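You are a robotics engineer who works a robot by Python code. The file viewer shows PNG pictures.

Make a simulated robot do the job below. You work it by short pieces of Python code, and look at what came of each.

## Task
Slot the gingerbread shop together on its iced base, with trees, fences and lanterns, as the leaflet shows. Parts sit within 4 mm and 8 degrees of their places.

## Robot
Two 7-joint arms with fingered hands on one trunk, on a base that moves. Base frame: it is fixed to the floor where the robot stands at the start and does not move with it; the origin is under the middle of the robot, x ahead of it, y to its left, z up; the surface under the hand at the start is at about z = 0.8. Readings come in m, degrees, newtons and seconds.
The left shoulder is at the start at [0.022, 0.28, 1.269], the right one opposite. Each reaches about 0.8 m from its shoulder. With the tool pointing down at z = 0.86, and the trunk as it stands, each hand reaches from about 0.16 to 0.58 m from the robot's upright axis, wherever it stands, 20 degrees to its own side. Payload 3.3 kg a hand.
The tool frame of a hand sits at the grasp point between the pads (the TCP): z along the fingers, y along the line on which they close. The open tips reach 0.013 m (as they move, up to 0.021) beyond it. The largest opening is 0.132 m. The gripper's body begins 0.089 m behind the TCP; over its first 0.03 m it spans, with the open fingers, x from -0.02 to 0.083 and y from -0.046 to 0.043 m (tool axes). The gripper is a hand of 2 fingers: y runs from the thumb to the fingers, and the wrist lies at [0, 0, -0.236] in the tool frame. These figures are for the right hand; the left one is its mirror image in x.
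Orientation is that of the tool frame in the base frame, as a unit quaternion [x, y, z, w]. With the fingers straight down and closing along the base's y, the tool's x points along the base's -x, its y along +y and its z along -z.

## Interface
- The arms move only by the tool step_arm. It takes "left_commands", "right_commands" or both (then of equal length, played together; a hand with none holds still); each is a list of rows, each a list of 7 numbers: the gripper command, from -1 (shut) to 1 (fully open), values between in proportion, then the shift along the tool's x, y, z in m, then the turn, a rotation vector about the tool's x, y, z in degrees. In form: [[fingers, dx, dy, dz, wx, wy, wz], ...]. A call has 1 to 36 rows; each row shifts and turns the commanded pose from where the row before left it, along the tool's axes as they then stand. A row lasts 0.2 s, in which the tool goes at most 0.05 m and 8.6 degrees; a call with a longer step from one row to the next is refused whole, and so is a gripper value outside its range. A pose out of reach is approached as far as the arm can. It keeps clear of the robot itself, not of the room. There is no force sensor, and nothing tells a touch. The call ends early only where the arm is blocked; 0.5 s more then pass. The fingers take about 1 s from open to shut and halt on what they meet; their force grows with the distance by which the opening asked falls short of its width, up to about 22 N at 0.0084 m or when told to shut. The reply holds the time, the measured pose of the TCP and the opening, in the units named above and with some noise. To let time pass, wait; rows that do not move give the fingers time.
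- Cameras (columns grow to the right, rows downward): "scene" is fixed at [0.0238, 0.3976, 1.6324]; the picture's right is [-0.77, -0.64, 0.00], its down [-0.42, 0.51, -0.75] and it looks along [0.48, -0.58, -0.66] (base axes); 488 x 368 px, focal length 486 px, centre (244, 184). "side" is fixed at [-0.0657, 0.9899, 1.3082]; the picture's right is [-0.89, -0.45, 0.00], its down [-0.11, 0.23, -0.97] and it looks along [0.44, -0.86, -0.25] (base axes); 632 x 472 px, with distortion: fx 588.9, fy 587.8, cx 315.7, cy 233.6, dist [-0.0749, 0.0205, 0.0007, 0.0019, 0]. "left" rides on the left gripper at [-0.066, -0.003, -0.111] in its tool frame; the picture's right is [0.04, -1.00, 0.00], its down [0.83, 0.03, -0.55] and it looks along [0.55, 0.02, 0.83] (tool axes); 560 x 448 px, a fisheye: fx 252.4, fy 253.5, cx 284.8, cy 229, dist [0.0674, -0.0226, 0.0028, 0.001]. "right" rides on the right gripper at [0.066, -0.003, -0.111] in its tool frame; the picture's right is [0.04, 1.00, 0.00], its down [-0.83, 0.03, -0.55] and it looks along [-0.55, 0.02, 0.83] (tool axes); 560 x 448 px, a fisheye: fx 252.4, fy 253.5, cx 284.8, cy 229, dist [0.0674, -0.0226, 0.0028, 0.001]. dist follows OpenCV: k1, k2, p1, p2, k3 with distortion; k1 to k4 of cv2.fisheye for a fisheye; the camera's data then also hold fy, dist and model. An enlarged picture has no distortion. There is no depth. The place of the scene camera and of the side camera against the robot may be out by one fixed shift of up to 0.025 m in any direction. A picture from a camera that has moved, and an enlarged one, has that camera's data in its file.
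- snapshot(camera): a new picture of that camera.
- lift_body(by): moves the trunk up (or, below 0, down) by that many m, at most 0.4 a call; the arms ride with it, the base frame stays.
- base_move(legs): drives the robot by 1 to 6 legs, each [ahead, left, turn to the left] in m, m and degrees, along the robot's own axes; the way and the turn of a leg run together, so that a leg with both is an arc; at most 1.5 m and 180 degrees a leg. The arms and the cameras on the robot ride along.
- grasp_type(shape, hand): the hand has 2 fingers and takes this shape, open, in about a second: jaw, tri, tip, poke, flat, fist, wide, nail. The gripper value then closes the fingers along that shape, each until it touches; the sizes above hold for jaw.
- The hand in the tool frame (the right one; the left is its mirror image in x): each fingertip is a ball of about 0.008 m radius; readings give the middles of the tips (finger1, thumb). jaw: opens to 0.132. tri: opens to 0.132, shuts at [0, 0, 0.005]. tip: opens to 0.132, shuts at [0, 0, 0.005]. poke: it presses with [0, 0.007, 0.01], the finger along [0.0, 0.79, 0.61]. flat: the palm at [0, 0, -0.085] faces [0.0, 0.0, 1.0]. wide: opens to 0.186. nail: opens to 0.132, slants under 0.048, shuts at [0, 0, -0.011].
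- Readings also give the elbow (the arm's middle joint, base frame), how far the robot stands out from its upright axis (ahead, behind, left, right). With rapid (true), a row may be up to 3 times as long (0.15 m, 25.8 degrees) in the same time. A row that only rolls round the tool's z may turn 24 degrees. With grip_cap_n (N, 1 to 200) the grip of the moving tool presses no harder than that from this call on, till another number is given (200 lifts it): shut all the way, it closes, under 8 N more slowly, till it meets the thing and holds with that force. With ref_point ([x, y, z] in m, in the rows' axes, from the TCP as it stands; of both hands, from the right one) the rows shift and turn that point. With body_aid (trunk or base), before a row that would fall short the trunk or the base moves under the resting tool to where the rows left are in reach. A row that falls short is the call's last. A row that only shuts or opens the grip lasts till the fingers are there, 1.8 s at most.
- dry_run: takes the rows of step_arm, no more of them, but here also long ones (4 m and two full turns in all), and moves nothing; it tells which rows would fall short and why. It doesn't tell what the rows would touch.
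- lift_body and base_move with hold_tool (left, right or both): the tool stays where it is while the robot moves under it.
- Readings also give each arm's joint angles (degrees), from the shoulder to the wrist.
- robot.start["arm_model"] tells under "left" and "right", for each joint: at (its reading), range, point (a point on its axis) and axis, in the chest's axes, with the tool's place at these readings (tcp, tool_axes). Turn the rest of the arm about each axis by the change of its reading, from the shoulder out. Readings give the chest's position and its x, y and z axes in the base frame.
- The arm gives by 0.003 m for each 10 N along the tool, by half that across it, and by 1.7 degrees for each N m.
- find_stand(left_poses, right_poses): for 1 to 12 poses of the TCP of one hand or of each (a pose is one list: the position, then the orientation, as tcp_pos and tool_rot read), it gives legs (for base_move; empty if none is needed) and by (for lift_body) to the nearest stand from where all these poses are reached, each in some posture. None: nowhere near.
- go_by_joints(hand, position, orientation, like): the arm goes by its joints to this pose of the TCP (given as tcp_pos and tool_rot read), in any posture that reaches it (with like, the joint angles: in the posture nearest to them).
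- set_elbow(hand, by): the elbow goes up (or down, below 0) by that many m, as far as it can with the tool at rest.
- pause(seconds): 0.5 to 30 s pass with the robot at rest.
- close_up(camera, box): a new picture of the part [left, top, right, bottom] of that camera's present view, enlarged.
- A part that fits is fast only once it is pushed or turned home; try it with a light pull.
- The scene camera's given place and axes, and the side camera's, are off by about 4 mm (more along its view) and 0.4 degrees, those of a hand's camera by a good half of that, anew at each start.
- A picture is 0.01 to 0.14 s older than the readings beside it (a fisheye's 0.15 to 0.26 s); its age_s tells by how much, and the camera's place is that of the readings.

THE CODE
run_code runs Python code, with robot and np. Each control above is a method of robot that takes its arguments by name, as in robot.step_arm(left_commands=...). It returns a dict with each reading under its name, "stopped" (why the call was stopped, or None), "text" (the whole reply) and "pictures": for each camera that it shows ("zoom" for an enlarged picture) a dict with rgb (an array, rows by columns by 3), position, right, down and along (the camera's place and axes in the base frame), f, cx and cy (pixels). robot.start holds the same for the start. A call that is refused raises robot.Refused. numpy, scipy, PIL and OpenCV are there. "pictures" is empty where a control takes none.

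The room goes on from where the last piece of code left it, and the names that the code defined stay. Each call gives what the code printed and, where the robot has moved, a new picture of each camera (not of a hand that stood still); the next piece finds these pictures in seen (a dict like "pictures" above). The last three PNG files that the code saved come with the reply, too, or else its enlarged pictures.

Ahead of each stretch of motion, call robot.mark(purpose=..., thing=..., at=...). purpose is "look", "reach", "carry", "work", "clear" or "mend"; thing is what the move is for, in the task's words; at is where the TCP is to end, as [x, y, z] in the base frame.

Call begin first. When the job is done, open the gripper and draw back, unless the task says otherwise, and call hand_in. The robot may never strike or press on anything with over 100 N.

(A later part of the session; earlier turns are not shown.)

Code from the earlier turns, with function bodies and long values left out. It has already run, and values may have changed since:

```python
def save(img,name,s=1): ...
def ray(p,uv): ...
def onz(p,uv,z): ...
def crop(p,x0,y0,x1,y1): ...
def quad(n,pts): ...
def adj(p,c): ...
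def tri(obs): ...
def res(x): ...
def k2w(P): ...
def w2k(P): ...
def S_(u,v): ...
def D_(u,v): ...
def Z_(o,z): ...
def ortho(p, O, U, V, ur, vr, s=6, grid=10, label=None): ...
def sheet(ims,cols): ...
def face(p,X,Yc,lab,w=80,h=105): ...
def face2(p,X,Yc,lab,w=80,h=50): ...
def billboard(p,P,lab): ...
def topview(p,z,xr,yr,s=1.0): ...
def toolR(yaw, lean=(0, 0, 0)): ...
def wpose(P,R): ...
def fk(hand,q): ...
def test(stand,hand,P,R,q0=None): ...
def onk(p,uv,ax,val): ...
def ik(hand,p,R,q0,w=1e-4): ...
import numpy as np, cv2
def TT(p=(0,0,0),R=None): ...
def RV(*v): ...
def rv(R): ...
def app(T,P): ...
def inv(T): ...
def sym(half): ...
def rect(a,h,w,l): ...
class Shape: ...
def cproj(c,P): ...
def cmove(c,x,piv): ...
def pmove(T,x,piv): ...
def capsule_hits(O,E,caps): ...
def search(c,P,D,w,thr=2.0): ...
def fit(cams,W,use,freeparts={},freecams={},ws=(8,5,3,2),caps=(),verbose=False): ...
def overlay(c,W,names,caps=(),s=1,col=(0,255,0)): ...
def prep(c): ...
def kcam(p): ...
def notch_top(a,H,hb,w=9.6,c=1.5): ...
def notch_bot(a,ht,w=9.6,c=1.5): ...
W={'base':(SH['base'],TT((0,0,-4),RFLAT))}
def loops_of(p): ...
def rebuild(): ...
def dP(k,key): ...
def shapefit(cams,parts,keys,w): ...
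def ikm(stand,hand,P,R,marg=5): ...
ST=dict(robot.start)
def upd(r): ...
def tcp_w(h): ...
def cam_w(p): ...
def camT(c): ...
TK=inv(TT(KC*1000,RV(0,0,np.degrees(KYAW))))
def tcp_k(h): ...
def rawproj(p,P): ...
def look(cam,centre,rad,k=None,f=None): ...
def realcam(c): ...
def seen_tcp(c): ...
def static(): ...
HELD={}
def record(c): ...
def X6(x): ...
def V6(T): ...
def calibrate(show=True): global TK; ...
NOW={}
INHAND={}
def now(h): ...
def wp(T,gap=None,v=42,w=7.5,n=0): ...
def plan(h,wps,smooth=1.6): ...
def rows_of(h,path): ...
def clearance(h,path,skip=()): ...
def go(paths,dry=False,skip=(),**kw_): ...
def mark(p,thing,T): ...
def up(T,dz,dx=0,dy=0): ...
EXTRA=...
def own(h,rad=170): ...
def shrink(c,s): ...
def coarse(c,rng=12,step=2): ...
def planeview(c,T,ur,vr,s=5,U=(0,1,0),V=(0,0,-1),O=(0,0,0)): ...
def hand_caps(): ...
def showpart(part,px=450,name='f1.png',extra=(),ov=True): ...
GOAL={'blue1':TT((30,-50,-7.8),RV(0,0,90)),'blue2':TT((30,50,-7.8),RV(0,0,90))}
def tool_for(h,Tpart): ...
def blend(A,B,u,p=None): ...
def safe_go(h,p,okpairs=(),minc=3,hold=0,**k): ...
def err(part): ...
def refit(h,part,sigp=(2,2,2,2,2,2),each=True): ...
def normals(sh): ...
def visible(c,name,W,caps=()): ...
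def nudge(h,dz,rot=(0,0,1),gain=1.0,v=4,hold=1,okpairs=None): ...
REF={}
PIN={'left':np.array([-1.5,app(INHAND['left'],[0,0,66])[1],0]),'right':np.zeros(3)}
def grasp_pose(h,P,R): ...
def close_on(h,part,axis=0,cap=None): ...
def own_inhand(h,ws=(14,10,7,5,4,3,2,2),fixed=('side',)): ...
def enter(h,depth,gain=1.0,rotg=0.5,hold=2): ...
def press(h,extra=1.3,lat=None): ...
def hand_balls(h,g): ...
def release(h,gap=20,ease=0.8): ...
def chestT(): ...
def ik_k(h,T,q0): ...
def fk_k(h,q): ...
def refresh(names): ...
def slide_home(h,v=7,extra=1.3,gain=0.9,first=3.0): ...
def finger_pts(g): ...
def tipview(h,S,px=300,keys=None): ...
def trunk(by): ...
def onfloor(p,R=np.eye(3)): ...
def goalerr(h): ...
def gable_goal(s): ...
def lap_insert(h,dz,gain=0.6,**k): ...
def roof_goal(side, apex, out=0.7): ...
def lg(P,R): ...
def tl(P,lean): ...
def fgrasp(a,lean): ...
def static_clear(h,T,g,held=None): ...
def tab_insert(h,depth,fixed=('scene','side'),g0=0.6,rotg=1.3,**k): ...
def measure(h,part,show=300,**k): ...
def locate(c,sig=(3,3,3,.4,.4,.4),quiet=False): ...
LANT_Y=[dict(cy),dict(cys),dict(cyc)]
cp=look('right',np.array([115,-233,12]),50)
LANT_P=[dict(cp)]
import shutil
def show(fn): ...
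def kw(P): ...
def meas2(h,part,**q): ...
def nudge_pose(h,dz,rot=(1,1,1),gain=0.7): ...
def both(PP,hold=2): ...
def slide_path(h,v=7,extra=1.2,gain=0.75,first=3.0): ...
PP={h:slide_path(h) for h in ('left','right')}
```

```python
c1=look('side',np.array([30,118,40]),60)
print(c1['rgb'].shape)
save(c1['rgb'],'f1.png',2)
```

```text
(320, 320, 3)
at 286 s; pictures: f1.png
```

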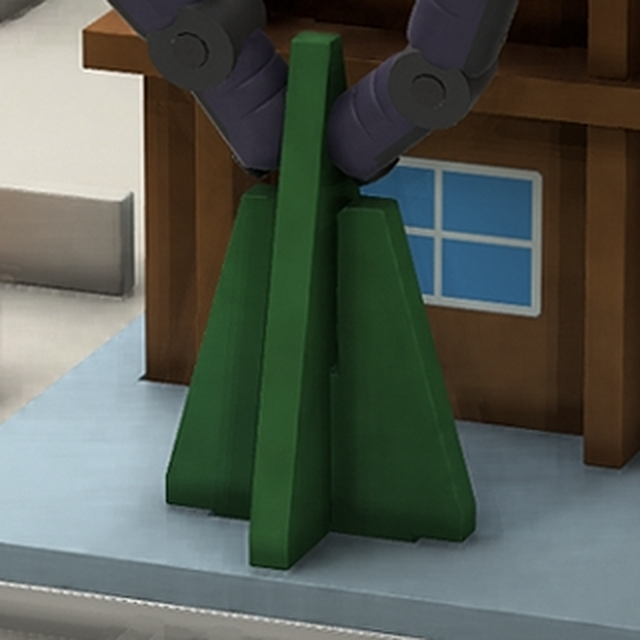

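```python
z=robot.close_up(camera='side',box=[200,195,305,275])['pictures']['zoom']; save(z['rgb'],'f2.png',1.5)
z=robot.close_up(camera='right',box=[0,130,100,320])['pictures']['zoom']; save(np.ascontiguousarray(z['rgb']),'f3.png',1.5)
from scipy.optimize import least_squares
from scipy.ndimage import map_coordinates, gaussian_filter
import cv2
ANG=np.linspace(0,2*np.pi,72,endpoint=False); CS=np.c_[np.cos(ANG),np.sin(ANG)]
def rings(prof): return np.vstack([np.c_[r_*CS,np.full(len(CS),z_)] for r_,z_ in prof])
LP=np.array([6.5,0.8,35.,38.,10.5,52.,59.,4.0,6.8])  # rp, chamfer, h1,h2,rh,h3,h4,rt,rb
def lparts(q):
    rp,ch,h1,h2,rh,h3,h4,rt,rb=q
    return rings([(rb,h1),(rh,h2),(rh,h3),(rt,h4)]), rings([(rp-ch,0),(rp,ch),(rp,h1)])
def cp2(c,P):
    r=cproj(c,P); return np.asarray(r[0] if isinstance(r,tuple) else r)[:,:2]
def hull_samples(uv,step):
    Hh=cv2.convexHull(uv.astype(np.float32))[:,0,:].astype(float); ctr=Hh.mean(0)
    Q=np.vstack([Hh,Hh[:1]]); seg=np.diff(Q,axis=0); ln=np.linalg.norm(seg,axis=1); cum=np.r_[0,np.cumsum(ln)]
    s_=np.arange(0,cum[-1],step); i=np.minimum(np.searchsorted(cum,s_,side='right')-1,len(ln)-1)
    pts=Q[i]+seg[i]*((s_-cum[i])/ln[i])[:,None]; nn=np.c_[seg[i,1],-seg[i,0]]/ln[i][:,None]
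    nn*=np.sign(((pts-ctr)*nn).sum(1))[:,None]
    return pts,nn,Hh
def lant_edges(c,T,q,wmm,masks=()):
    out=[]; P0,P1=lparts(q); sc=c['f']/np.linalg.norm(app(T,[0,0,30])-c['p'])
    if 'lg' not in c: c['lg']=np.stack([gaussian_filter(c['rgb'][...,j].astype(float),max(0.8,0.12*sc)) for j in range(3)],-1)
    w_=max(2.5,wmm*sc); ts=np.arange(-w_-1,w_+1.01,0.5); Hd=None
    for k_,P in enumerate((P0,P1)):
        uv=cp2(c,app(T,P)); pts,nn,Hh=hull_samples(uv,0.8*sc)
        keep=np.ones(len(pts),bool)
        if k_==0: Hd=Hh
        else: keep=np.array([cv2.pointPolygonTest(Hd.astype(np.float32),(float(x),float(y)),True)<-1.0*sc for x,y in pts])
        for (cc,rr) in masks: keep&=np.linalg.norm(pts-cc,axis=1)>rr
        pts=pts[keep]; nn=nn[keep]
        if not len(pts): continue
        X=pts[:,None,:]+ts[None,:,None]*nn[:,None,:]
        I=np.stack([map_coordinates(c['lg'][...,j],[X[...,1],X[...,0]],order=1,mode='nearest') for j in range(3)],-1)
        G=np.linalg.norm(np.gradient(I,0.5,axis=1),axis=2); Gw=G*np.exp(-0.5*(ts/(w_*0.9))**2)
        j=np.clip(Gw.argmax(1),1,len(ts)-2); ii=np.arange(len(pts)); a_,b_,c_=G[ii,j-1],G[ii,j],G[ii,j+1]
        den=a_-2*b_+c_; off=np.where(den<-1e-6,0.5*(a_-c_)/np.minimum(den,-1e-6),0).clip(-1,1); t_=ts[j]+off*0.5
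        ok=(b_*sc>6)&(np.abs(t_)<w_)&(b_>=a_)&(b_>=c_)
        out.append((k_,(pts+t_[:,None]*nn)[ok],nn[ok],sc))
    return out
def lant_fit(cams,T0,q0,sigT=(3,3,.5,.01,.01),sigq=None,ws=(2.5,1.6,1.0,0.7),masks=None,pivot=0.,wts=None):
    x=np.zeros(5+len(q0)); sg=np.r_[sigT,np.full(len(q0),1e-3) if sigq is None else sigq]
    def mk(x):
        a=app(T0,[0,0,pivot]); return TT(a+x[:3],RV(x[3],x[4],0))@TT(-a)@T0, q0+x[5:]
    for w_ in ws:
        T,q=mk(x); E=[lant_edges(c,T,q,w_,masks[i] if masks else ()) for i,c in enumerate(cams)]
        def res(y):
            T,q=mk(y*sg); PP_=lparts(q); o=[]
            for i,(c,es) in enumerate(zip(cams,E)):
                for k_,pts,nn,sc in es:
                    uv=cp2(c,app(T,PP_[k_])); o.append(((pts*nn).sum(1)-(nn@uv.T).max(1))/sc/0.2*(wts[i] if wts else 1))
            o=np.concatenate(o); return np.r_[np.sign(o)*np.sqrt(np.log1p(o**2))*0.5,y]
        x=least_squares(res,x/sg,diff_step=None,x_scale=1.0).x*sg
    T,q=mk(x); PP_=lparts(q); stt=[]
    for c,es in zip(cams,E):
        for k_,pts,nn,sc in es:
            r_=((pts*nn).sum(1)-(nn@cp2(c,app(T,PP_[k_])).T).max(1))/sc; stt.append((c['cam'],k_,int((np.abs(r_)<.35).sum()),len(r_)))
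    return T,q,stt
def lant_show(cams,T,q,px=420,name='f1.png',rad=42,extra=None):
    ims=[]
    for c in cams:
        sc=c['f']/np.linalg.norm(app(T,[0,0,28])-c['p']); ctr=cp2(c,app(T,np.array([[0,0,26.]])))[0]; k_=px/(2*rad*sc)
        M=np.array([[k_,0,px/2-k_*ctr[0]],[0,k_,px/2-k_*ctr[1]]]); im=cv2.warpAffine(np.ascontiguousarray(c['rgb']),M,(px,px),flags=cv2.INTER_CUBIC)
        for P in lparts(q):
            pts,nn,_=hull_samples(cp2(c,app(T,P)),1.2*sc)
            for x_,y_ in pts@M[:,:2].T+M[:,2]: cv2.circle(im,(int(round(x_*8)),int(round(y_*8))),6,(0,255,0),-1,cv2.LINE_AA,3)
        if extra is not None:
            for x_,y_ in cp2(c,extra)@M[:,:2].T+M[:,2]: cv2.circle(im,(int(round(x_*8)),int(round(y_*8))),6,(255,0,0),-1,cv2.LINE_AA,3)
        ims.append(im)
    save(np.hstack(ims),name)
TY,LQ,stt=lant_fit(LANT_Y,TT((149.7,119.5,-16.5)),LP,sigT=(3,3,1,.01,.01),sigq=[1,.5,2,2,1,2,2,1,1])
print(np.round(V6(TY),2),np.round(LQ,2),stt); lant_show(LANT_Y,TY,LQ)
```

```text
[149.66 119.51 -17.35  -0.     0.     0.  ] [ 6.47  0.41 35.67 39.43 10.72 52.85 59.47  4.43  6.39] [('left', 0, 24, 37), ('left', 1, 27, 38), ('side', 0, 66, 83), ('side', 1, 77, 84), ('scene', 0, 91, 91), ('scene', 1, 59, 60)]
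at 286 s; pictures: f2.png, f3.png, f1.png
```

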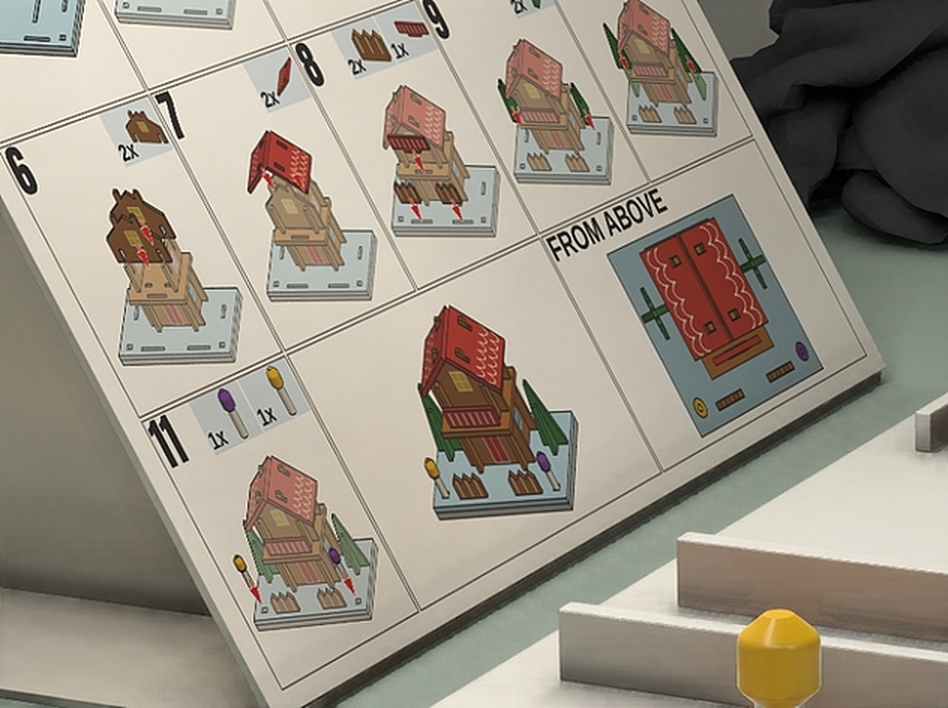

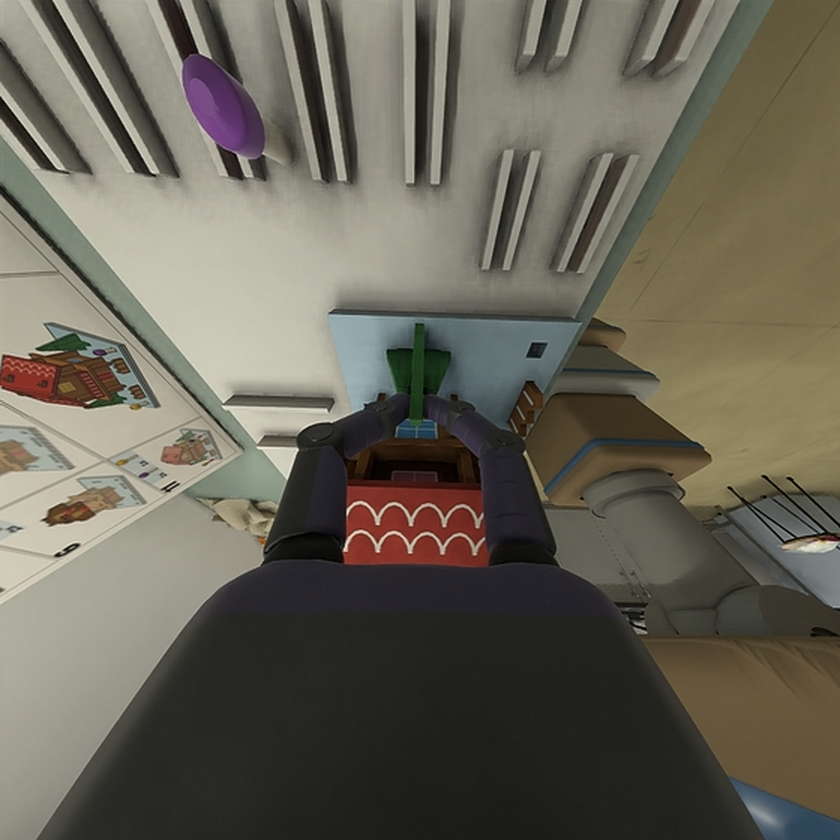

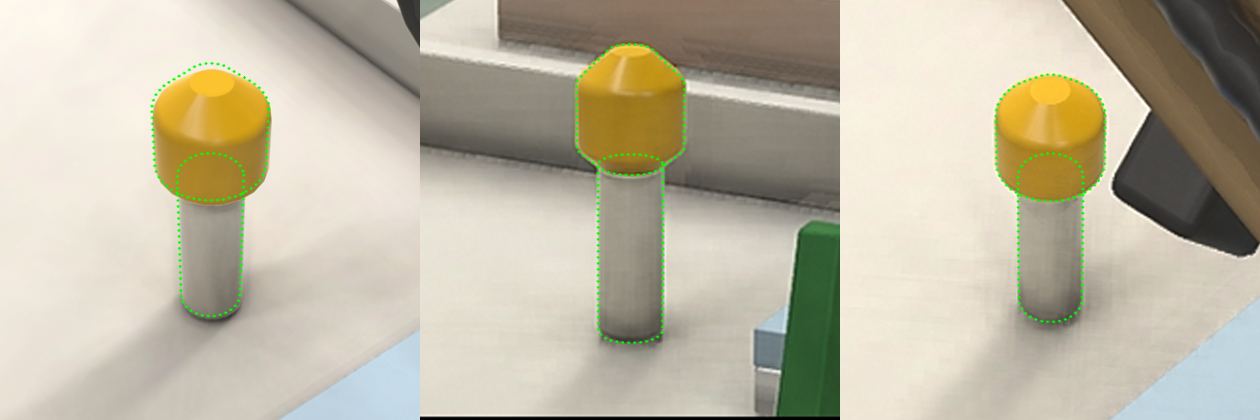

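```python
def Tc_of(c): 
    T=np.eye(4); T[:3,:3]=c['R'].T; T[:3,3]=c['p']; return T
def transfer(c1,p0,R0,V0):
    T0=np.eye(4); T0[:3,:3]=R0.T; T0[:3,3]=p0; T1=T0@inv(V0)@c1['V']
    print('transfer changes',np.round(T1[:3,3]-c1['p'],2),np.round(rv(T1[:3,:3]@c1['R']),2)); c1['p']=T1[:3,3].copy(); c1['R']=T1[:3,:3].T.copy()
transfer(LANT_P[0],*LANT_P[0]['corr'])
TP,_,stt=lant_fit(LANT_P,TT((115,-233,-17.35)),LQ,sigT=(4,4,.3,.01,.01),ws=(5,3,1.6,1,.7))
print(np.round(V6(TP),2),stt); lant_show(LANT_P,TP,LQ)
TY,LQ,stt=lant_fit(LANT_Y[1:],TY,LQ,sigT=(3,3,.3,.01,.01),sigq=[.3,.3,1,1,.3,1,1,.5,.5]); print(np.round(V6(TY),2),np.round(LQ,2),stt)
LT={'yellow':TY,'purple':TP}
for n_ in LT: EXTRA[n_]=(EXTRA[n_][0],LT[n_])
print(EXTRA['yellow'][0].loops,EXTRA['yellow'][0].t)
gY=lg((0,0,46.5),toolR(90,(-20,0,0)))@TT(-PIN['left']); gP=lg((0,0,46.5),toolR(90,(10,0,0)))@TT(-PIN['right'])
GY=TY@gY; GP=TP@gP
hold_=dict(HELD); HELD.clear()
A=up(now('left'),2.2); pl_=plan('left',[wp(A,21,n=1),wp(up(A,30,0,12),24,v=16),wp(up(blend(A,GY,0.5,0.5),56,0,18),30,v=36),wp(up(GY,32,0,10),34,v=30),wp(up(GY,12,0,3),34,v=14),wp(GY,34,v=7)]) if True else None
print(len(pl_),clearance('left',pl_))
A=up(now('right'),2.2); pr_=plan('right',[wp(A,21,n=1),wp(up(A,30,0,-12),24,v=16),wp(up(blend(A,GP,0.5,0.5),50,0,0),30,v=36),wp(up(GP,32,0,-5),34,v=30),wp(up(GP,12,0,-2),34,v=14),wp(GP,34,v=7)])
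print(len(pr_),clearance('right',pr_))
HELD.update(hold_)
for p_ in (pl_,pr_): print([tuple(np.round(np.r_[T[:3,3],g_]).astype(int).tolist()) for T,g_ in p_])
```

```text
transfer changes [0.98 0.32 0.57] [ -2.37  89.07 -85.32]
[ 114.36 -234.99  -16.28    0.      0.      0.  ] [('right', 0, 25, 38), ('right', 1, 0, 3), ('scene', 0, 85, 88), ('scene', 1, 30, 32)]
[149.49 119.77 -17.28  -0.     0.     0.  ] [ 6.45  0.44 35.71 39.73 10.73 53.17 59.44  4.67  6.41] [('side', 0, 70, 87), ('side', 1, 74, 81), ('scene', 0, 93, 93), ('scene', 1, 56, 58)]
[array([[  6.5,   0. ],
       [  6.5,  35. ],
       [ 10.5,  37. ],
       [ 10.5,  52. ],
       [  4. ,  59. ],
       [ -4. ,  59. ],
       [-10.5,  52. ],
       [-10.5,  37. ],
       [ -6.5,  35. ],
       [ -6.5,   0. ]])] 20
18 {('hand', 'treeBL'): (-2.7, 0), ('hand', 'treeAL'): (5.8, 0), ('hand', 'roof1'): (-13.9, 7), ('hand', 'door'): (-12.1, 7), ('hand', 'gableL'): (-12.8, 8), ('hand', 'gableR'): (-12.5, 8), ('hand', 'floor'): (-12.7, 7), ('hand', 'pink2'): (-13.5, 8), ('hand', 'blue2'): (-10.9, 9), ('hand', 'rail'): (-5.9, 6), ('hand', 'back'): (-11.9, 9), ('hand', 'yellow'): (5.7, 17)}
21 {('hand', 'treeAR'): (-6.9, 12), ('hand', 'treeBR'): (-12.1, 12), ('hand', 'roof2'): (-21.3, 7), ('hand', 'door'): (-12.4, 9), ('hand', 'gableL'): (-19.6, 8), ('hand', 'gableR'): (-13.2, 9), ('hand', 'floor'): (-12.9, 8), ('hand', 'pink1'): (-13.5, 9), ('hand', 'blue1'): (-9.7, 9), ('hand', 'rail'): (-10.4, 7), ('hand', 'roof1'): (9.2, 7), ('hand', 'back'): (-9.5, 10), ('hand', 'purple'): (6.1, 20)}
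[(31, 119, 84, 7), (31, 120, 90, 19), (31, 125, 102, 23), (28, 121, 108, 24), (21, 96, 97, 26), (13, 66, 81, 27), (6, 37, 66, 29), (13, 29, 58, 30), (34, 44, 59, 31), (58, 62, 60, 32), (81, 79, 62, 32), (105, 97, 64, 33), (128, 115, 65, 33), (145, 126, 62, 34), (148, 125, 52, 34), (148, 122, 43, 34), (148, 121, 37, 34), (148, 120, 34, 34)]
[(28, -117, 84, 7), (28, -119, 90, 19), (28, -124, 103, 23), (26, -118, 108, 24), (21, -93, 97, 26), (14, -62, 82, 27), (7, -31, 66, 29), (5, -12, 54, 30), (13, -26, 52, 30), (26, -53, 54, 31), (38, -80, 56, 31), (51, -107, 58, 32), (64, -133, 60, 32), (76, -160, 62, 33), (89, -187, 64, 33), (101, -214, 65, 34), (111, -234, 64, 34), (114, -238, 54, 34), (114, -236, 44, 34), (114, -235, 38, 34), (114, -235, 35, 34)]
at 286 s; pictures: f1.png
```

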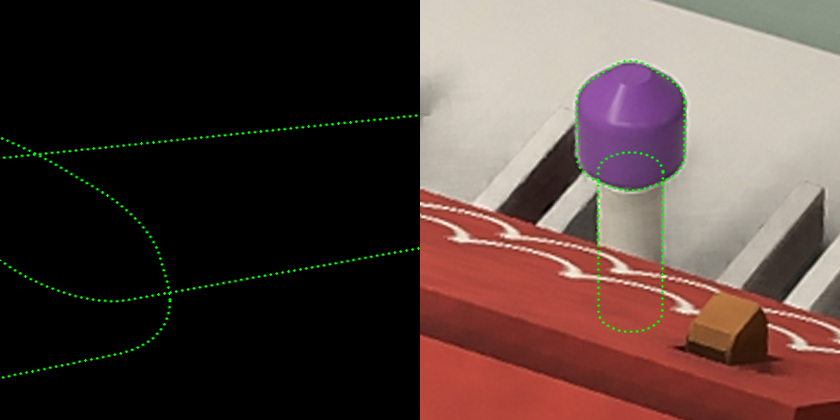

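```python
def transfer(c1,p0,R0,V0):
    T0=np.eye(4); T0[:3,:3]=R0.T; T0[:3,3]=p0; T1=T0@V0@inv(c1['V'])
    print('transfer changes',np.round(T1[:3,3]-c1['p'],2),np.round(rv(T1[:3,:3]@c1['R']),2)); c1['p']=T1[:3,3].copy(); c1['R']=T1[:3,:3].T.copy()
corr=LANT_P[0]['corr']; LANT_P[0]=dict(cp); transfer(LANT_P[0],*corr)
TP,_,stt=lant_fit(LANT_P,TT((115,-233,-17.3)),LQ,sigT=(4,4,.3,.01,.01),ws=(5,3,1.6,1,.7))
print(np.round(V6(TP),2),stt); lant_show(LANT_P,TP,LQ)
LT['purple']=TP; EXTRA['purple']=(EXTRA['purple'][0],TP); GP=TP@gP
def pose(P,R): return TT(np.array(P,float),R[:3,:3])
hold_=dict(HELD); HELD.clear()
A=up(now('left'),2.2); pl_=plan('left',[wp(A,21,n=1),wp(up(A,30,0,14),24,v=16),wp(pose((95,148,108),toolR(90,(-15,0,0))),30,v=36),wp(up(GY,34,0,10),34,v=30),wp(up(GY,12,0,3),34,v=14),wp(GY,34,v=7)])
print(len(pl_),clearance('left',pl_))
A=up(now('right'),2.2); pr_=plan('right',[wp(A,21,n=1),wp(up(A,30,0,-14),24,v=16),wp(pose((75,-190,105),toolR(90,(10,0,0))),30,v=36),wp(up(GP,32,0,-3),34,v=30),wp(up(GP,12,0,-2),34,v=14),wp(GP,34,v=7)])
print(len(pr_),clearance('right',pr_))
HELD.update(hold_)
for p_ in (pl_,pr_): print([tuple(np.round(np.r_[T[:3,3],g_]).astype(int).tolist()) for T,g_ in p_])
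```

```text
transfer changes [0.98 0.32 0.57] [-0.02  0.16  0.04]
[ 114.89 -236.17  -17.5     0.      0.      0.  ] [('right', 0, 63, 80), ('right', 1, 69, 69), ('scene', 0, 72, 83), ('scene', 1, 37, 38)]
13 {('hand', 'treeBL'): (-2.8, 0), ('hand', 'treeAL'): (5.8, 0), ('hand', 'yellow'): (5.7, 12)}
13 {('hand', 'treeAR'): (6.5, 0), ('hand', 'treeBR'): (-4.0, 0), ('hand', 'purple'): (6.1, 12)}
[(31, 119, 84, 7), (31, 120, 89, 18), (31, 126, 100, 23), (37, 132, 111, 24), (60, 140, 112, 27), (91, 145, 106, 30), (115, 141, 93, 32), (136, 134, 77, 33), (147, 128, 63, 34), (148, 125, 51, 34), (148, 122, 42, 34), (148, 121, 37, 34), (148, 120, 34, 34)]
[(28, -117, 84, 7), (28, -119, 89, 18), (28, -124, 101, 23), (33, -135, 111, 24), (48, -156, 111, 27), (69, -182, 105, 29), (86, -204, 94, 31), (101, -223, 79, 33), (112, -236, 65, 34), (114, -238, 52, 34), (114, -237, 42, 34), (114, -236, 36, 34), (114, -236, 34, 34)]
at 286 s; pictures: f1.png
```

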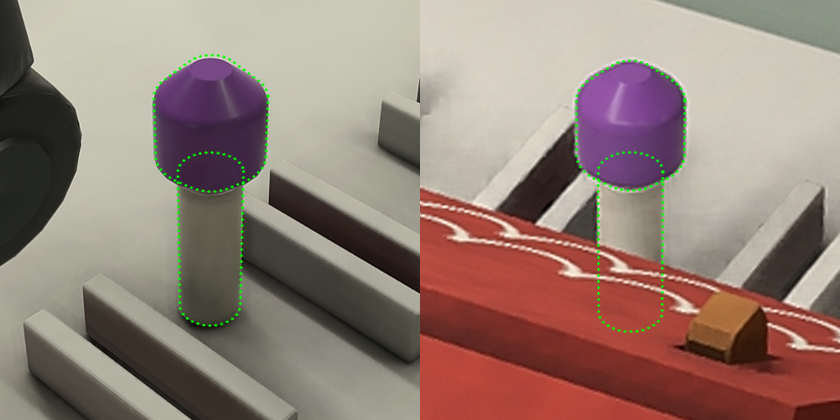

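```python
AL=up(now('left'),1.5); AR=up(now('right'),1.5)
mark('clear','upper tree halves',up(AR,30,0,-14))
HELD.clear()
r=go({'left':[(AL,0),(AL,21)],'right':[(AR,0),(AR,21)]})
pl_=plan('left',[wp(up(AL,30,0,14),24,v=18),wp(pose((95,148,108),toolR(90,(-15,0,0))),30,v=36),wp(up(GY,34,0,10),34,v=30),wp(up(GY,12,0,3),34,v=14),wp(GY,34,v=7)])
pr_=plan('right',[wp(up(AR,30,0,-14),24,v=18),wp(pose((75,-190,105),toolR(90,(10,0,0))),30,v=36),wp(up(GP,32,0,-3),34,v=30),wp(up(GP,12,0,-2),34,v=14),wp(GP,34,v=7)])
cl=[clearance('left',pl_),clearance('right',pr_)]; print(cl); assert min(v[0] for c_ in cl for v in c_.values())>3
n=max(len(pl_),len(pr_))+2; pl_+=[pl_[-1]]*(n-len(pl_)); pr_+=[pr_[-1]]*(n-len(pr_))
t_=robot.dry_run(left_commands=rows_of('left',pl_),right_commands=rows_of('right',pr_))['text']; assert 'every row is in reach' in t_,t_
mark('reach','lanterns',GY)
r=go({'left':pl_,'right':pr_})
```

```text
left off aim (kit) [-0.1  1.7 -2.3] [0.17 0.05 0.13] gap 0.0222 q [105.5, -6.5, -118.3, 81.7, -51.4, 20.5, 2.7] chest z 1.2312
right off aim (kit) [-0.3  0.1 -1.5] [ 0.07 -0.07 -0.2 ] gap 0.0209 q [103.4, 40.7, -112.8, 109.2, -64.3, 6.8, -21.2] chest z 1.2312
[{('hand', 'treeBL'): (6.2, 0), ('hand', 'yellow'): (5.7, 10)}, {('hand', 'treeAR'): (12.0, 0), ('hand', 'treeBR'): (4.9, 0), ('hand', 'purple'): (6.1, 11)}]
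left off aim (kit) [ 0.3  0.1 -2.9] [ 0.44 -0.09 -0.41] gap 0.0336 q [90.9, -12.4, -130.9, 40.3, -39.1, 37.6, -17.5] chest z 1.2308
right off aim (kit) [-1.2  0.1 -4.1] [ 0.39  0.29 -0.03] gap 0.0341 q [96.6, 38.4, -122.8, 67.8, -58.2, 23.5, -56.5] chest z 1.2308
at 291 s; pictures: scene, right, left, side
```

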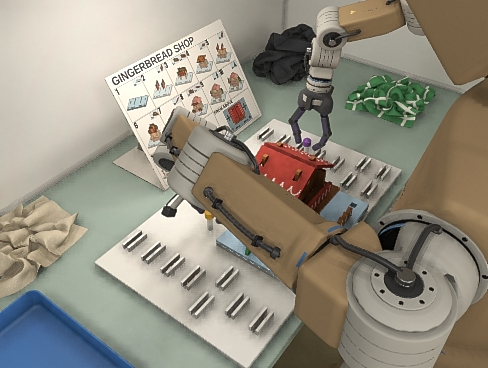

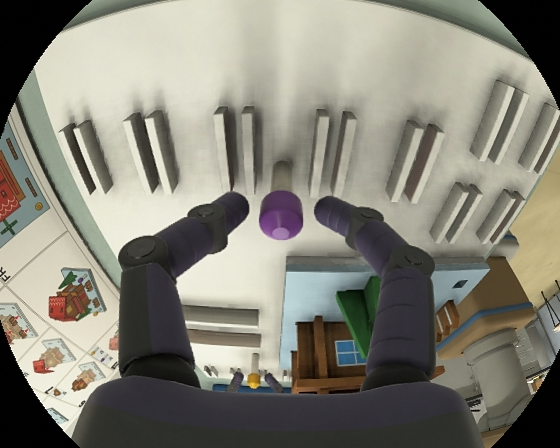

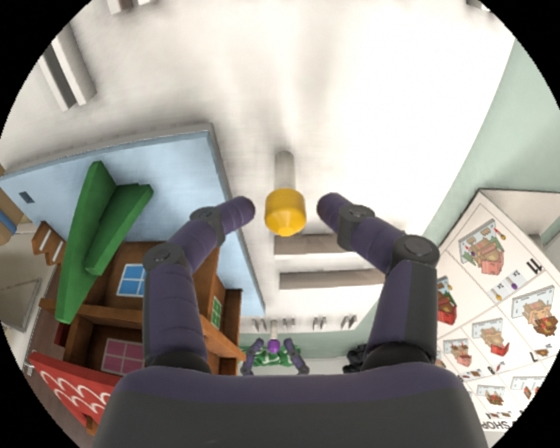

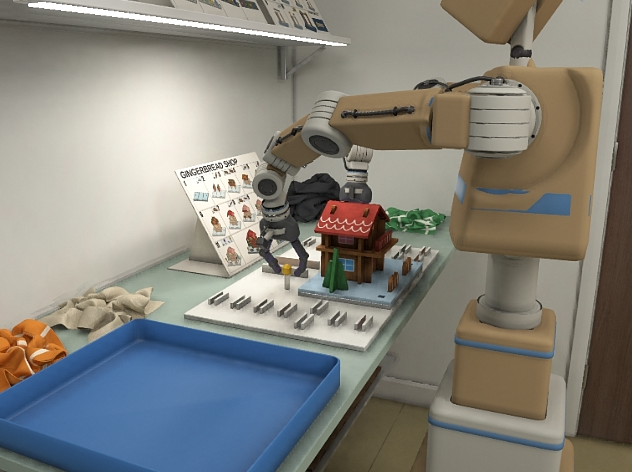

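```python
LH={'left':'yellow','right':'purple'}
def finger_masks(c,S,h,gap):
    o=[]
    for sg in (1,-1):
        for y_,z_,r_ in ((gap/2+8,5,9.5),(gap/2+18,-2,10.5),(gap/2+28,-9,11)):
            P=app(S,np.array([0,sg*y_,z_])+PIN[h]); o.append((cp2(c,P[None])[0],r_*c['f']/np.linalg.norm(P-c['p'])))
    return o
def lant_measure(h,fixed=(),sigT=(3,3,.4,.01,.01),T0=None,pivot=0.,name='f1.png',ws=(2.5,1.6,1,.7),extra=None,px=420):
    n_=LH[h]; c,S=own(h); NOW[h]=S.copy()
    T0=LT[n_] if T0 is None else S@T0
    cams=[c]+[look(f_,app(T0,[0,0,28]),48) for f_ in fixed]; gap=ST[h+'_finger_gap']*1000
    T,_,stt=lant_fit(cams,T0,LQ,sigT=sigT,masks=[finger_masks(c_,S,h,gap) for c_ in cams],pivot=pivot,ws=ws)
    LT[n_]=T; EXTRA[n_]=(EXTRA[n_][0],T); lant_show(cams,T,LQ,name=name,extra=extra,px=px)
    pin=app(inv(T),app(S,PIN[h]+np.array([0,0,5.])))
    print(n_,np.round(V6(T),2),stt,'pinch in lantern',np.round(pin,2)); return c,S,T,cams
cL,SL,TY,_=lant_measure('left',fixed=('side',),name='f2.png')
cR,SR,TP,_=lant_measure('right',fixed=('scene',),name='f1.png')
```

```text
left cam shift [ 1.64 -2.38 -0.19] [-0.01  0.24 -0.18] inl 716 / 948 [716, 690, 689, 693, 368, 706, 473]
EH [-1.29  0.68 -3.64 -0.12  0.1  -0.21] [ 0.94  0.53  3.3   0.09  0.08 -0.09] TK [-1.49 -1.98 -1.89 -0.   -0.01 -0.04] last res [ 1.64  1.1   1.83 -0.02 -0.27 -0.08]
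seen tcp [149.51 119.18  31.01] vs aim [ 1.02 -0.89 -3.42] [ 0.52  0.15 -0.4 ]
yellow [149.23 120.26 -17.07   0.     0.     0.  ] [('left', 0, 84, 92), ('left', 1, 40, 44), ('side', 0, 73, 83), ('side', 1, 78, 84)] pinch in lantern [ 1.26 -1.34 42.86]
right cam shift [-0.25 -0.3  -0.37] [0.05 0.05 0.22] inl 488 / 632 [488, 484]
EH [-1.3   0.67 -3.63 -0.13  0.1  -0.21] [ 0.94  0.52  3.31  0.09  0.09 -0.09] TK [-1.51 -1.98 -1.88 -0.   -0.01 -0.05] last res [ 0.24 -0.43  0.06 -0.05  0.18 -0.12]
seen tcp [ 114.04 -235.72   29.88] vs aim [-0.25  0.33 -4.21] [ 0.49  0.37 -0.01]
purple [ 114.98 -236.06  -17.19    0.     -0.      0.  ] [('right', 0, 95, 97), ('right', 1, 45, 45), ('scene', 0, 84, 93), ('scene', 1, 37, 40)] pinch in lantern [-0.38  0.27 41.97]
at 291 s; pictures: f2.png, f1.png
```

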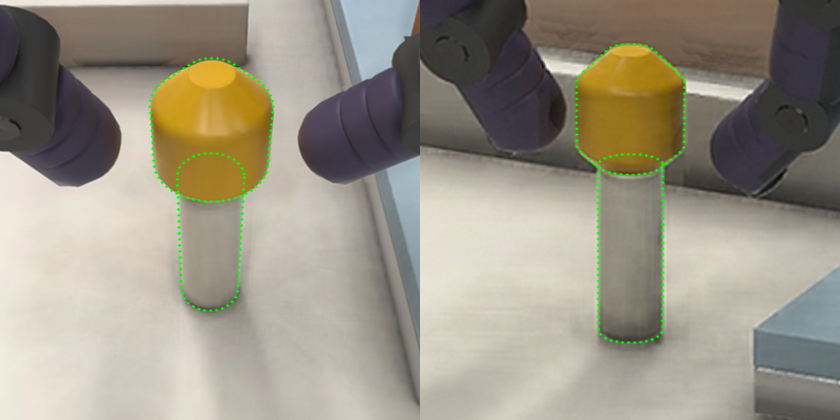

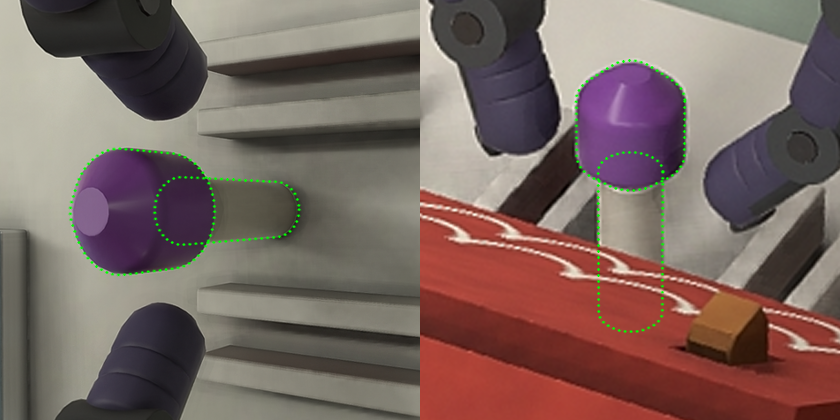

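```python
def ball_pts(c,S,h,gap,r_=8.):
    o=[]
    for sg in (1,-1):
        P=app(S,np.array([0,sg*(gap/2+8),5.])+PIN[h]); d_=(P-c['p'])/np.linalg.norm(P-c['p']); u_=np.cross(d_,[0,0,1.]); u_/=np.linalg.norm(u_); v_=np.cross(d_,u_)
        o.append(P+r_*(CS[::2,:1]*u_+CS[::2,1:]*v_))
    return np.vstack(o)
ims=[]
for h,f_ in (('left','side'),('right','scene')):
    S=NOW[h]; gap=ST[h+'_finger_gap']*1000; T=LT[LH[h]]
    for c in ((cL if h=='left' else cR),look(f_,app(T,[0,0,35]),52)):
        lant_show([c],TT((0,0,14))@T,LQ*np.array([0,0,0,0,0,0,0,0,0])+np.array([.1,.01,1,1,.1,1,1,.1,.1]),px=520,name='t.png',rad=40,extra=ball_pts(c,S,h,gap)) if False else None
        sc=c['f']/np.linalg.norm(app(T,[0,0,44])-c['p']); ctr=cp2(c,app(T,np.array([[0,0,44.]])))[0]; px=520; k_=px/(2*38*sc)
        M=np.array([[k_,0,px/2-k_*ctr[0]],[0,k_,px/2-k_*ctr[1]]]); im=cv2.warpAffine(np.ascontiguousarray(c['rgb']),M,(px,px),flags=cv2.INTER_CUBIC)
        for x_,y_ in cp2(c,ball_pts(c,S,h,gap))@M[:,:2].T+M[:,2]: cv2.circle(im,(int(round(x_*8)),int(round(y_*8))),8,(255,0,0),-1,cv2.LINE_AA,3)
        ims.append(im)
save(np.vstack([np.hstack(ims[:2]),np.hstack(ims[2:])]),'f1.png')
print(ST['left_fingertips'] if 'left_fingertips' in ST else [k_ for k_ in ST if 'left' in k_])
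```

```text
[[0.001, 0.0251, 0.0049], [-0.0001, -0.0246, 0.0051]]
at 291 s; pictures: f1.png
```

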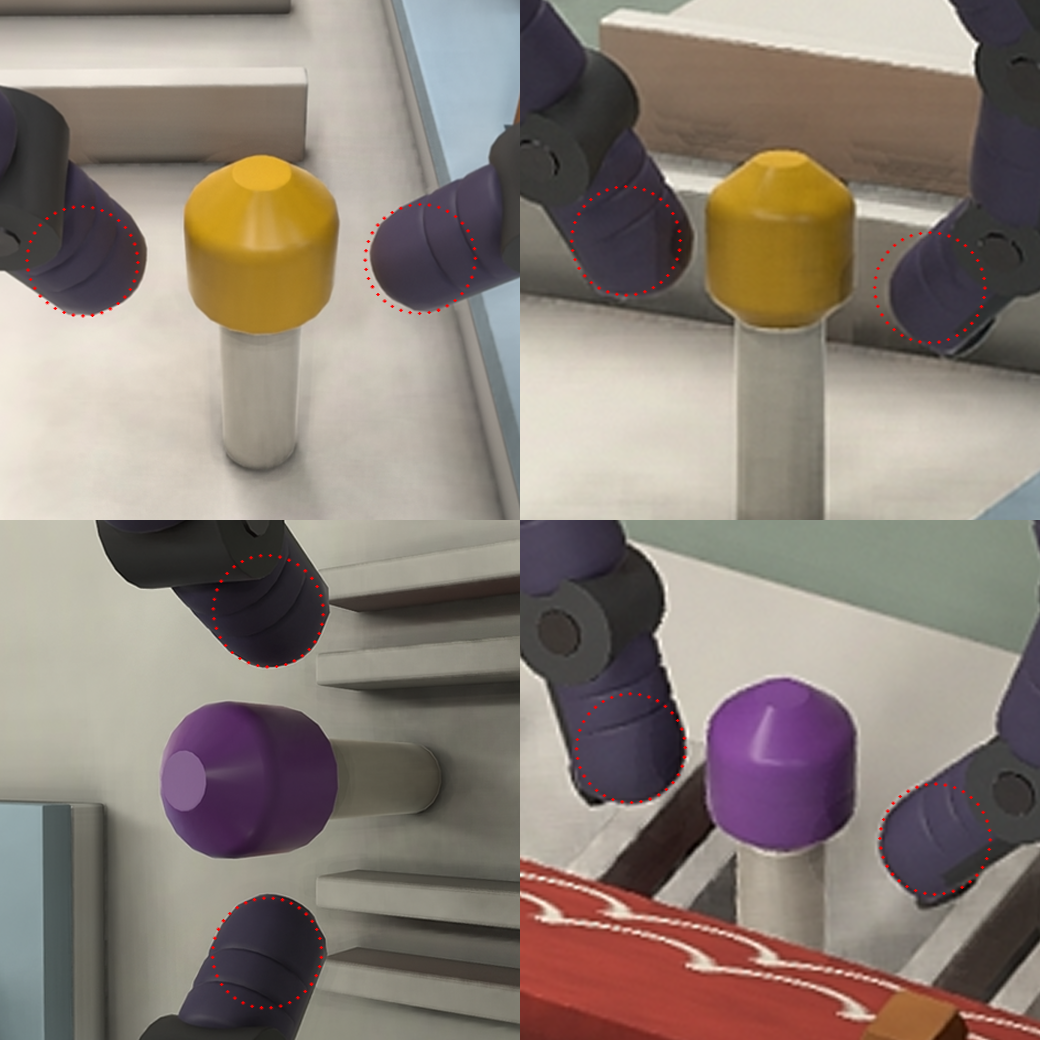

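```python
AL=up(NOW['left'],4.6,-0.3,2.9); AR=up(NOW['right'],4.5,0.38,-0.27)
mark('reach','lanterns',AL)
r=go({'left':[(up(NOW['left'],3.0,-0.2,2.0),32),(AL,29),(AL,26),(AL,0)],'right':[(up(NOW['right'],3,0.3,-0.2),32),(AR,29),(AR,26),(AR,0)]})
cL,SL,TY,camsY=lant_measure('left',fixed=('side',),sigT=(3,3,1,2,2),pivot=46.,name='f2.png')
cR,SR,TP,camsP=lant_measure('right',fixed=('scene',),sigT=(3,3,1,2,2),pivot=46.,name='f1.png')
```

```text
left off aim (kit) [-1.5  1.5  1.2] [-0.07 -0.08 -0.06] gap 0.0181 q [92.0, -11.4, -130.0, 42.2, -39.6, 37.0, -17.6] chest z 1.2308
right off aim (kit) [ 0.2 -0.1  1. ] [-0.09 -0.07 -0.04] gap 0.0182 q [97.2, 38.5, -122.7, 68.0, -58.8, 23.7, -56.5] chest z 1.2308
left cam shift [ 0.85 -1.85 -1.31] [0.01 0.21 0.  ] inl 732 / 984 [729, 729, 727, 728, 467, 732, 731]
EH [-1.29  0.6  -3.51 -0.13  0.1  -0.22] [ 0.91  0.46  3.38  0.09  0.09 -0.1 ] TK [-1.51 -2.01 -1.8  -0.   -0.   -0.06] last res [ 0.85  0.01  2.12 -0.   -0.12 -0.16]
seen tcp [147.85 123.13  36.49] vs aim [-1.36  1.04  0.88] [ 0.01  0.02 -0.1 ]
yellow [148.9  119.68 -16.5   -0.71  -1.73  -0.  ] [('left', 0, 52, 57), ('left', 1, 51, 54), ('side', 0, 41, 50), ('side', 1, 66, 75)] pinch in lantern [ 1.38  2.59 47.79]
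right cam shift [ 1.73  0.54 -0.83] [0.02 0.13 0.05] inl 523 / 677 [523, 521]
EH [-1.29  0.62 -3.52 -0.13  0.1  -0.22] [ 0.89  0.47  3.38  0.09  0.09 -0.1 ] TK [-1.49 -1.99 -1.83  0.   -0.   -0.05] last res [-1.67 -0.23  0.88 -0.03  0.12  0.05]
seen tcp [ 114.65 -236.12   35.26] vs aim [ 0.23 -0.12  0.88] [-0.05 -0.07 -0.08]
purple [ 114.66 -236.    -16.68    0.15    0.33   -0.  ] [('right', 0, 66, 68), ('right', 1, 44, 44), ('scene', 0, 48, 51), ('scene', 1, 34, 38)] pinch in lantern [ 0.3  -0.07 46.84]
at 293 s; pictures: scene, right, left, side, f2.png, f1.png
```

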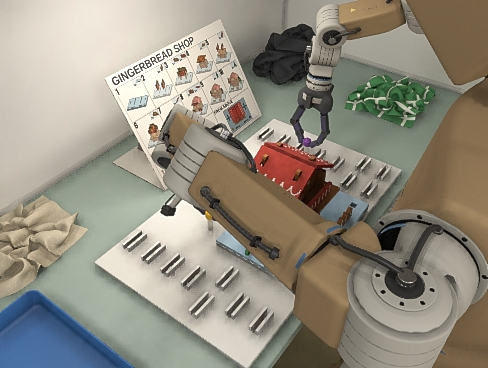

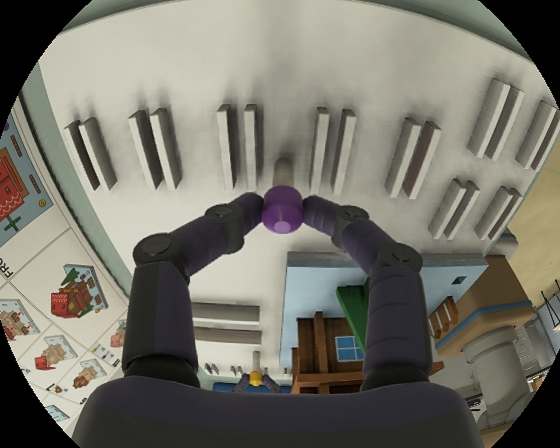

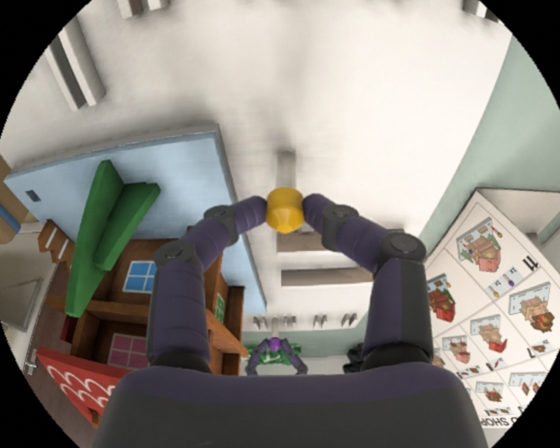

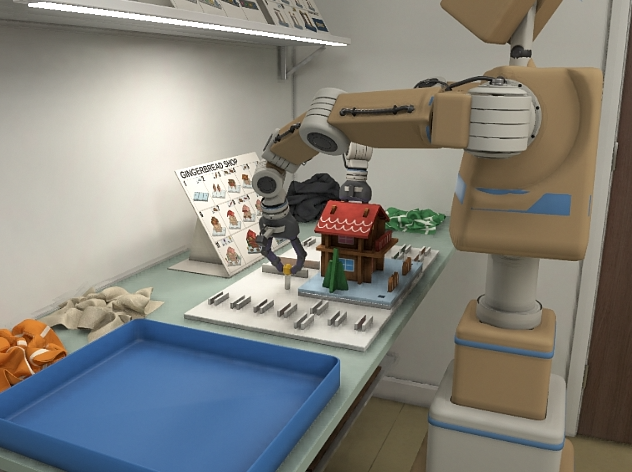

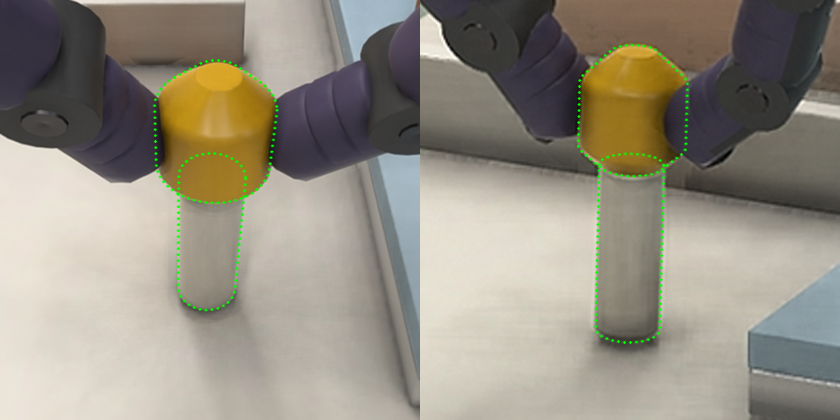

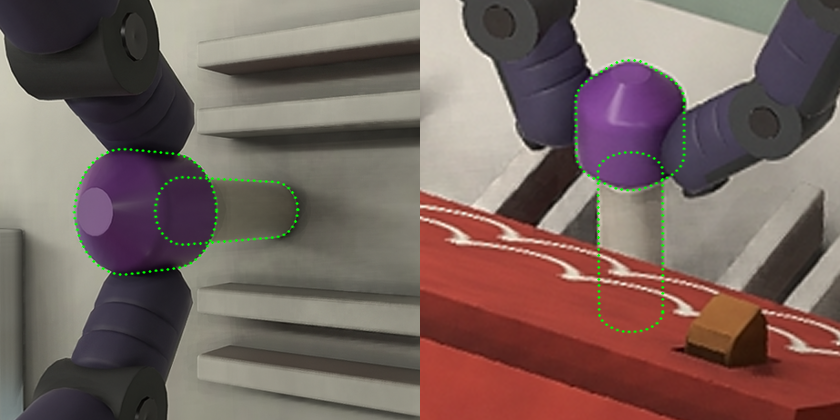

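```python
shb,Tb=W['base']; HOLE={}
for lp in shb.loops:
    P=app(Tb,np.c_[np.zeros(len(lp)),lp]); ext=P.max(0)-P.min(0)
    if ext[0]<17 and ext[1]<17 and abs(P[:,0].mean()+80)<6 and abs(P[:,1].mean())>110:
        ctr=(P.max(0)+P.min(0))/2; print(np.round(ctr,2),np.round(ext,2),len(lp)); HOLE['yellow' if ctr[1]>0 else 'purple']=np.array([ctr[0],ctr[1],0.])
LIN={h:inv(NOW[h])@LT[LH[h]] for h in LH}
def lclear(h,p):
    n_=LH[h]; e=EXTRA.pop(n_); W[n_]=e; HELD[h]=n_; INHAND[h]=LIN[h]
    try: return clearance(h,p)
    finally: W.pop(n_); EXTRA[n_]=e; HELD.pop(h)
def ltool(h,P): return TT(np.array(P,float))@inv(LIN[h]) if False else TT(np.array(P,float))@TT(-LT[LH[h]][:3,3]*0)@TT((0,0,0),np.eye(3))@inv(LIN[h])
PP={}
for h,via in (('left',[(118,165,16),(30,186,20),(-52,166,18)]),('right',[(90,-226,16),(20,-198,20),(-52,-166,18)])):
    A=now(h); Hh=ltool(h,HOLE[LH[h]]+[0,0,4.5])
    p=plan(h,[wp(up(A,24),v=14)]+[wp(ltool(h,v_),v=34) for v_ in via]+[wp(up(Hh,7,0,0),v=22),wp(Hh,v=6)])
    PP[h]=p; print(h,len(p),np.round(V6(Hh),1),lclear(h,p)); print([tuple(np.round((T@LIN[h])[:3,3]).astype(int).tolist()) for T,g_ in p],p[-1][1])
n=max(len(p) for p in PP.values())+2
for h in PP: PP[h]=PP[h]+[PP[h][-1]]*(n-len(PP[h]))
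print(robot.dry_run(left_commands=rows_of('left',PP['left']),right_commands=rows_of('right',PP['right']))['text'])
```

```text
[-80.   125.    -3.95] [14.45 14.45  0.  ] 4
[ -80.   -125.     -3.95] [14.45 14.45  0.  ] 4
left 14 [ -79.4  127.8   57.5  116.1 -116.5   17.2] {('part', 'board'): (2.9, 0), ('part', 'base'): (4.5, 13)}
[(149, 120, -12), (148, 120, -1), (140, 133, 9), (121, 156, 14), (94, 171, 17), (62, 178, 19), (31, 183, 19), (-1, 178, 19), (-32, 171, 18), (-55, 159, 17), (-68, 142, 14), (-77, 129, 11), (-80, 125, 6), (-80, 125, 4)] 0
right 13 [ -80.3 -125.    56.4 -121.8  122.    10.9] {('part', 'h_roof1'): (7.4, 1), ('part', 'h_roof2'): (7.3, 0), ('part', 'board'): (2.9, 0), ('part', 'base'): (4.5, 12)}
[(115, -236, -12), (114, -236, -1), (103, -231, 10), (77, -221, 16), (48, -209, 18), (19, -197, 19), (-10, -185, 19), (-38, -172, 18), (-57, -157, 17), (-69, -141, 14), (-78, -128, 11), (-80, -125, 6), (-80, -125, 4)] 0
every row is in reach
left fingertips at the last pose, as now bent (base frame): [[0.323, -0.14, 0.881], [0.354, -0.138, 0.881]]
right fingertips at the last pose, as now bent (base frame): [[0.338, -0.389, 0.88], [0.37, -0.387, 0.88]]
at 293 s; pictures: scene, side
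```

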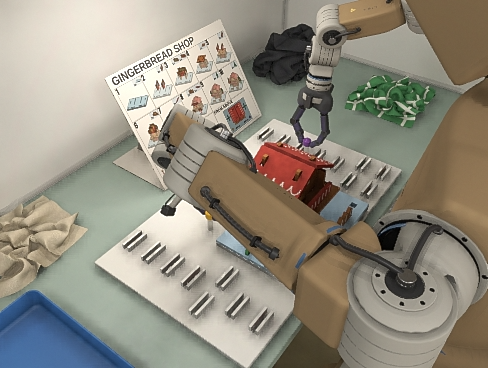

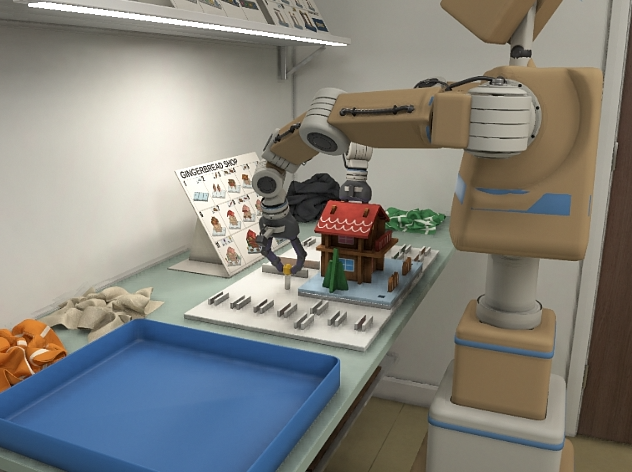

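```python
mark('carry','lanterns',PP['left'][-1][0])
r=go(PP)
def holepts(n_):
    s_=np.linspace(-7.22,7.22,12); o=np.vstack([np.c_[s_,np.full(12,a_)] for a_ in(-7.22,7.22)]+[np.c_[np.full(12,a_),s_] for a_ in(-7.22,7.22)])
    return np.c_[o,np.zeros(len(o))]+HOLE[n_]
cL,SL,TY,camsY=lant_measure('left',fixed=('side',),sigT=(1.5,1.5,1.5,3,3),T0=LIN['left'],pivot=46.,name='f2.png',extra=holepts('yellow'),px=560)
cR,SR,TP,camsP=lant_measure('right',fixed=('scene','side'),sigT=(1.5,1.5,1.5,3,3),T0=LIN['right'],pivot=46.,name='f1.png',extra=holepts('purple'),px=560)
```

```text
left off aim (kit) [-1.6 -0.8 -0.2] [-0.14 -0.07  0.31] gap 0.0181 q [99.7, 4.4, -114.8, 115.0, -45.7, -6.1, 17.0] chest z 1.2312
right off aim (kit) [ 0.5  0.2 -1.7] [ 0.01 -0.05 -0.16] gap 0.0182 q [100.9, 50.5, -117.1, 134.7, -61.4, -7.3, -10.1] chest z 1.2312
left cam shift [-0.25  0.21  0.3 ] [ 0.   -0.04  0.04] inl 846 / 1499 [845, 840, 845, 843, 846, 845, 845]
EH [-1.3   0.64 -3.55 -0.13  0.1  -0.22] [ 0.9   0.48  3.36  0.09  0.09 -0.1 ] TK [-1.5  -1.98 -1.84  0.   -0.   -0.05] last res [-0.24  0.1  -0.31  0.    0.06  0.01]
seen tcp [-80.11 126.53  57.34] vs aim [-0.67 -1.26 -0.19] [-0.25 -0.07  0.31]
yellow [-80.78 126.07   4.18   2.75  -0.03   0.31] [('left', 0, 37, 41), ('left', 1, 51, 55), ('side', 0, 43, 48), ('side', 1, 75, 79)] pinch in lantern [ 1.53  2.54 47.85]
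right cam shift [0.41 0.64 0.04] [0.02 0.05 0.07] inl 1007 / 1481 [994, 994, 994, 985, 987, 1007, 983]
EH [-1.3   0.64 -3.54 -0.13  0.1  -0.22] [ 0.87  0.49  3.38  0.09  0.1  -0.1 ] TK [-1.5  -1.95 -1.83  0.   -0.   -0.05] last res [-0.41  0.45  0.38 -0.03  0.08 -0.02]
seen tcp [ -80.93 -124.95   55.86] vs aim [-0.63  0.03 -0.58] [ 0.03  0.12 -0.08]
purple [ -80.38 -125.59    3.67   -1.06   -0.65   -0.08] [('right', 0, 63, 64), ('right', 1, 37, 41), ('scene', 0, 56, 59), ('scene', 1, 56, 67), ('side', 0, 48, 52), ('side', 1, 53, 65)] pinch in lantern [ 0.57 -0.32 47.08]
at 297 s; pictures: scene, right, left, side, f2.png, f1.png
```

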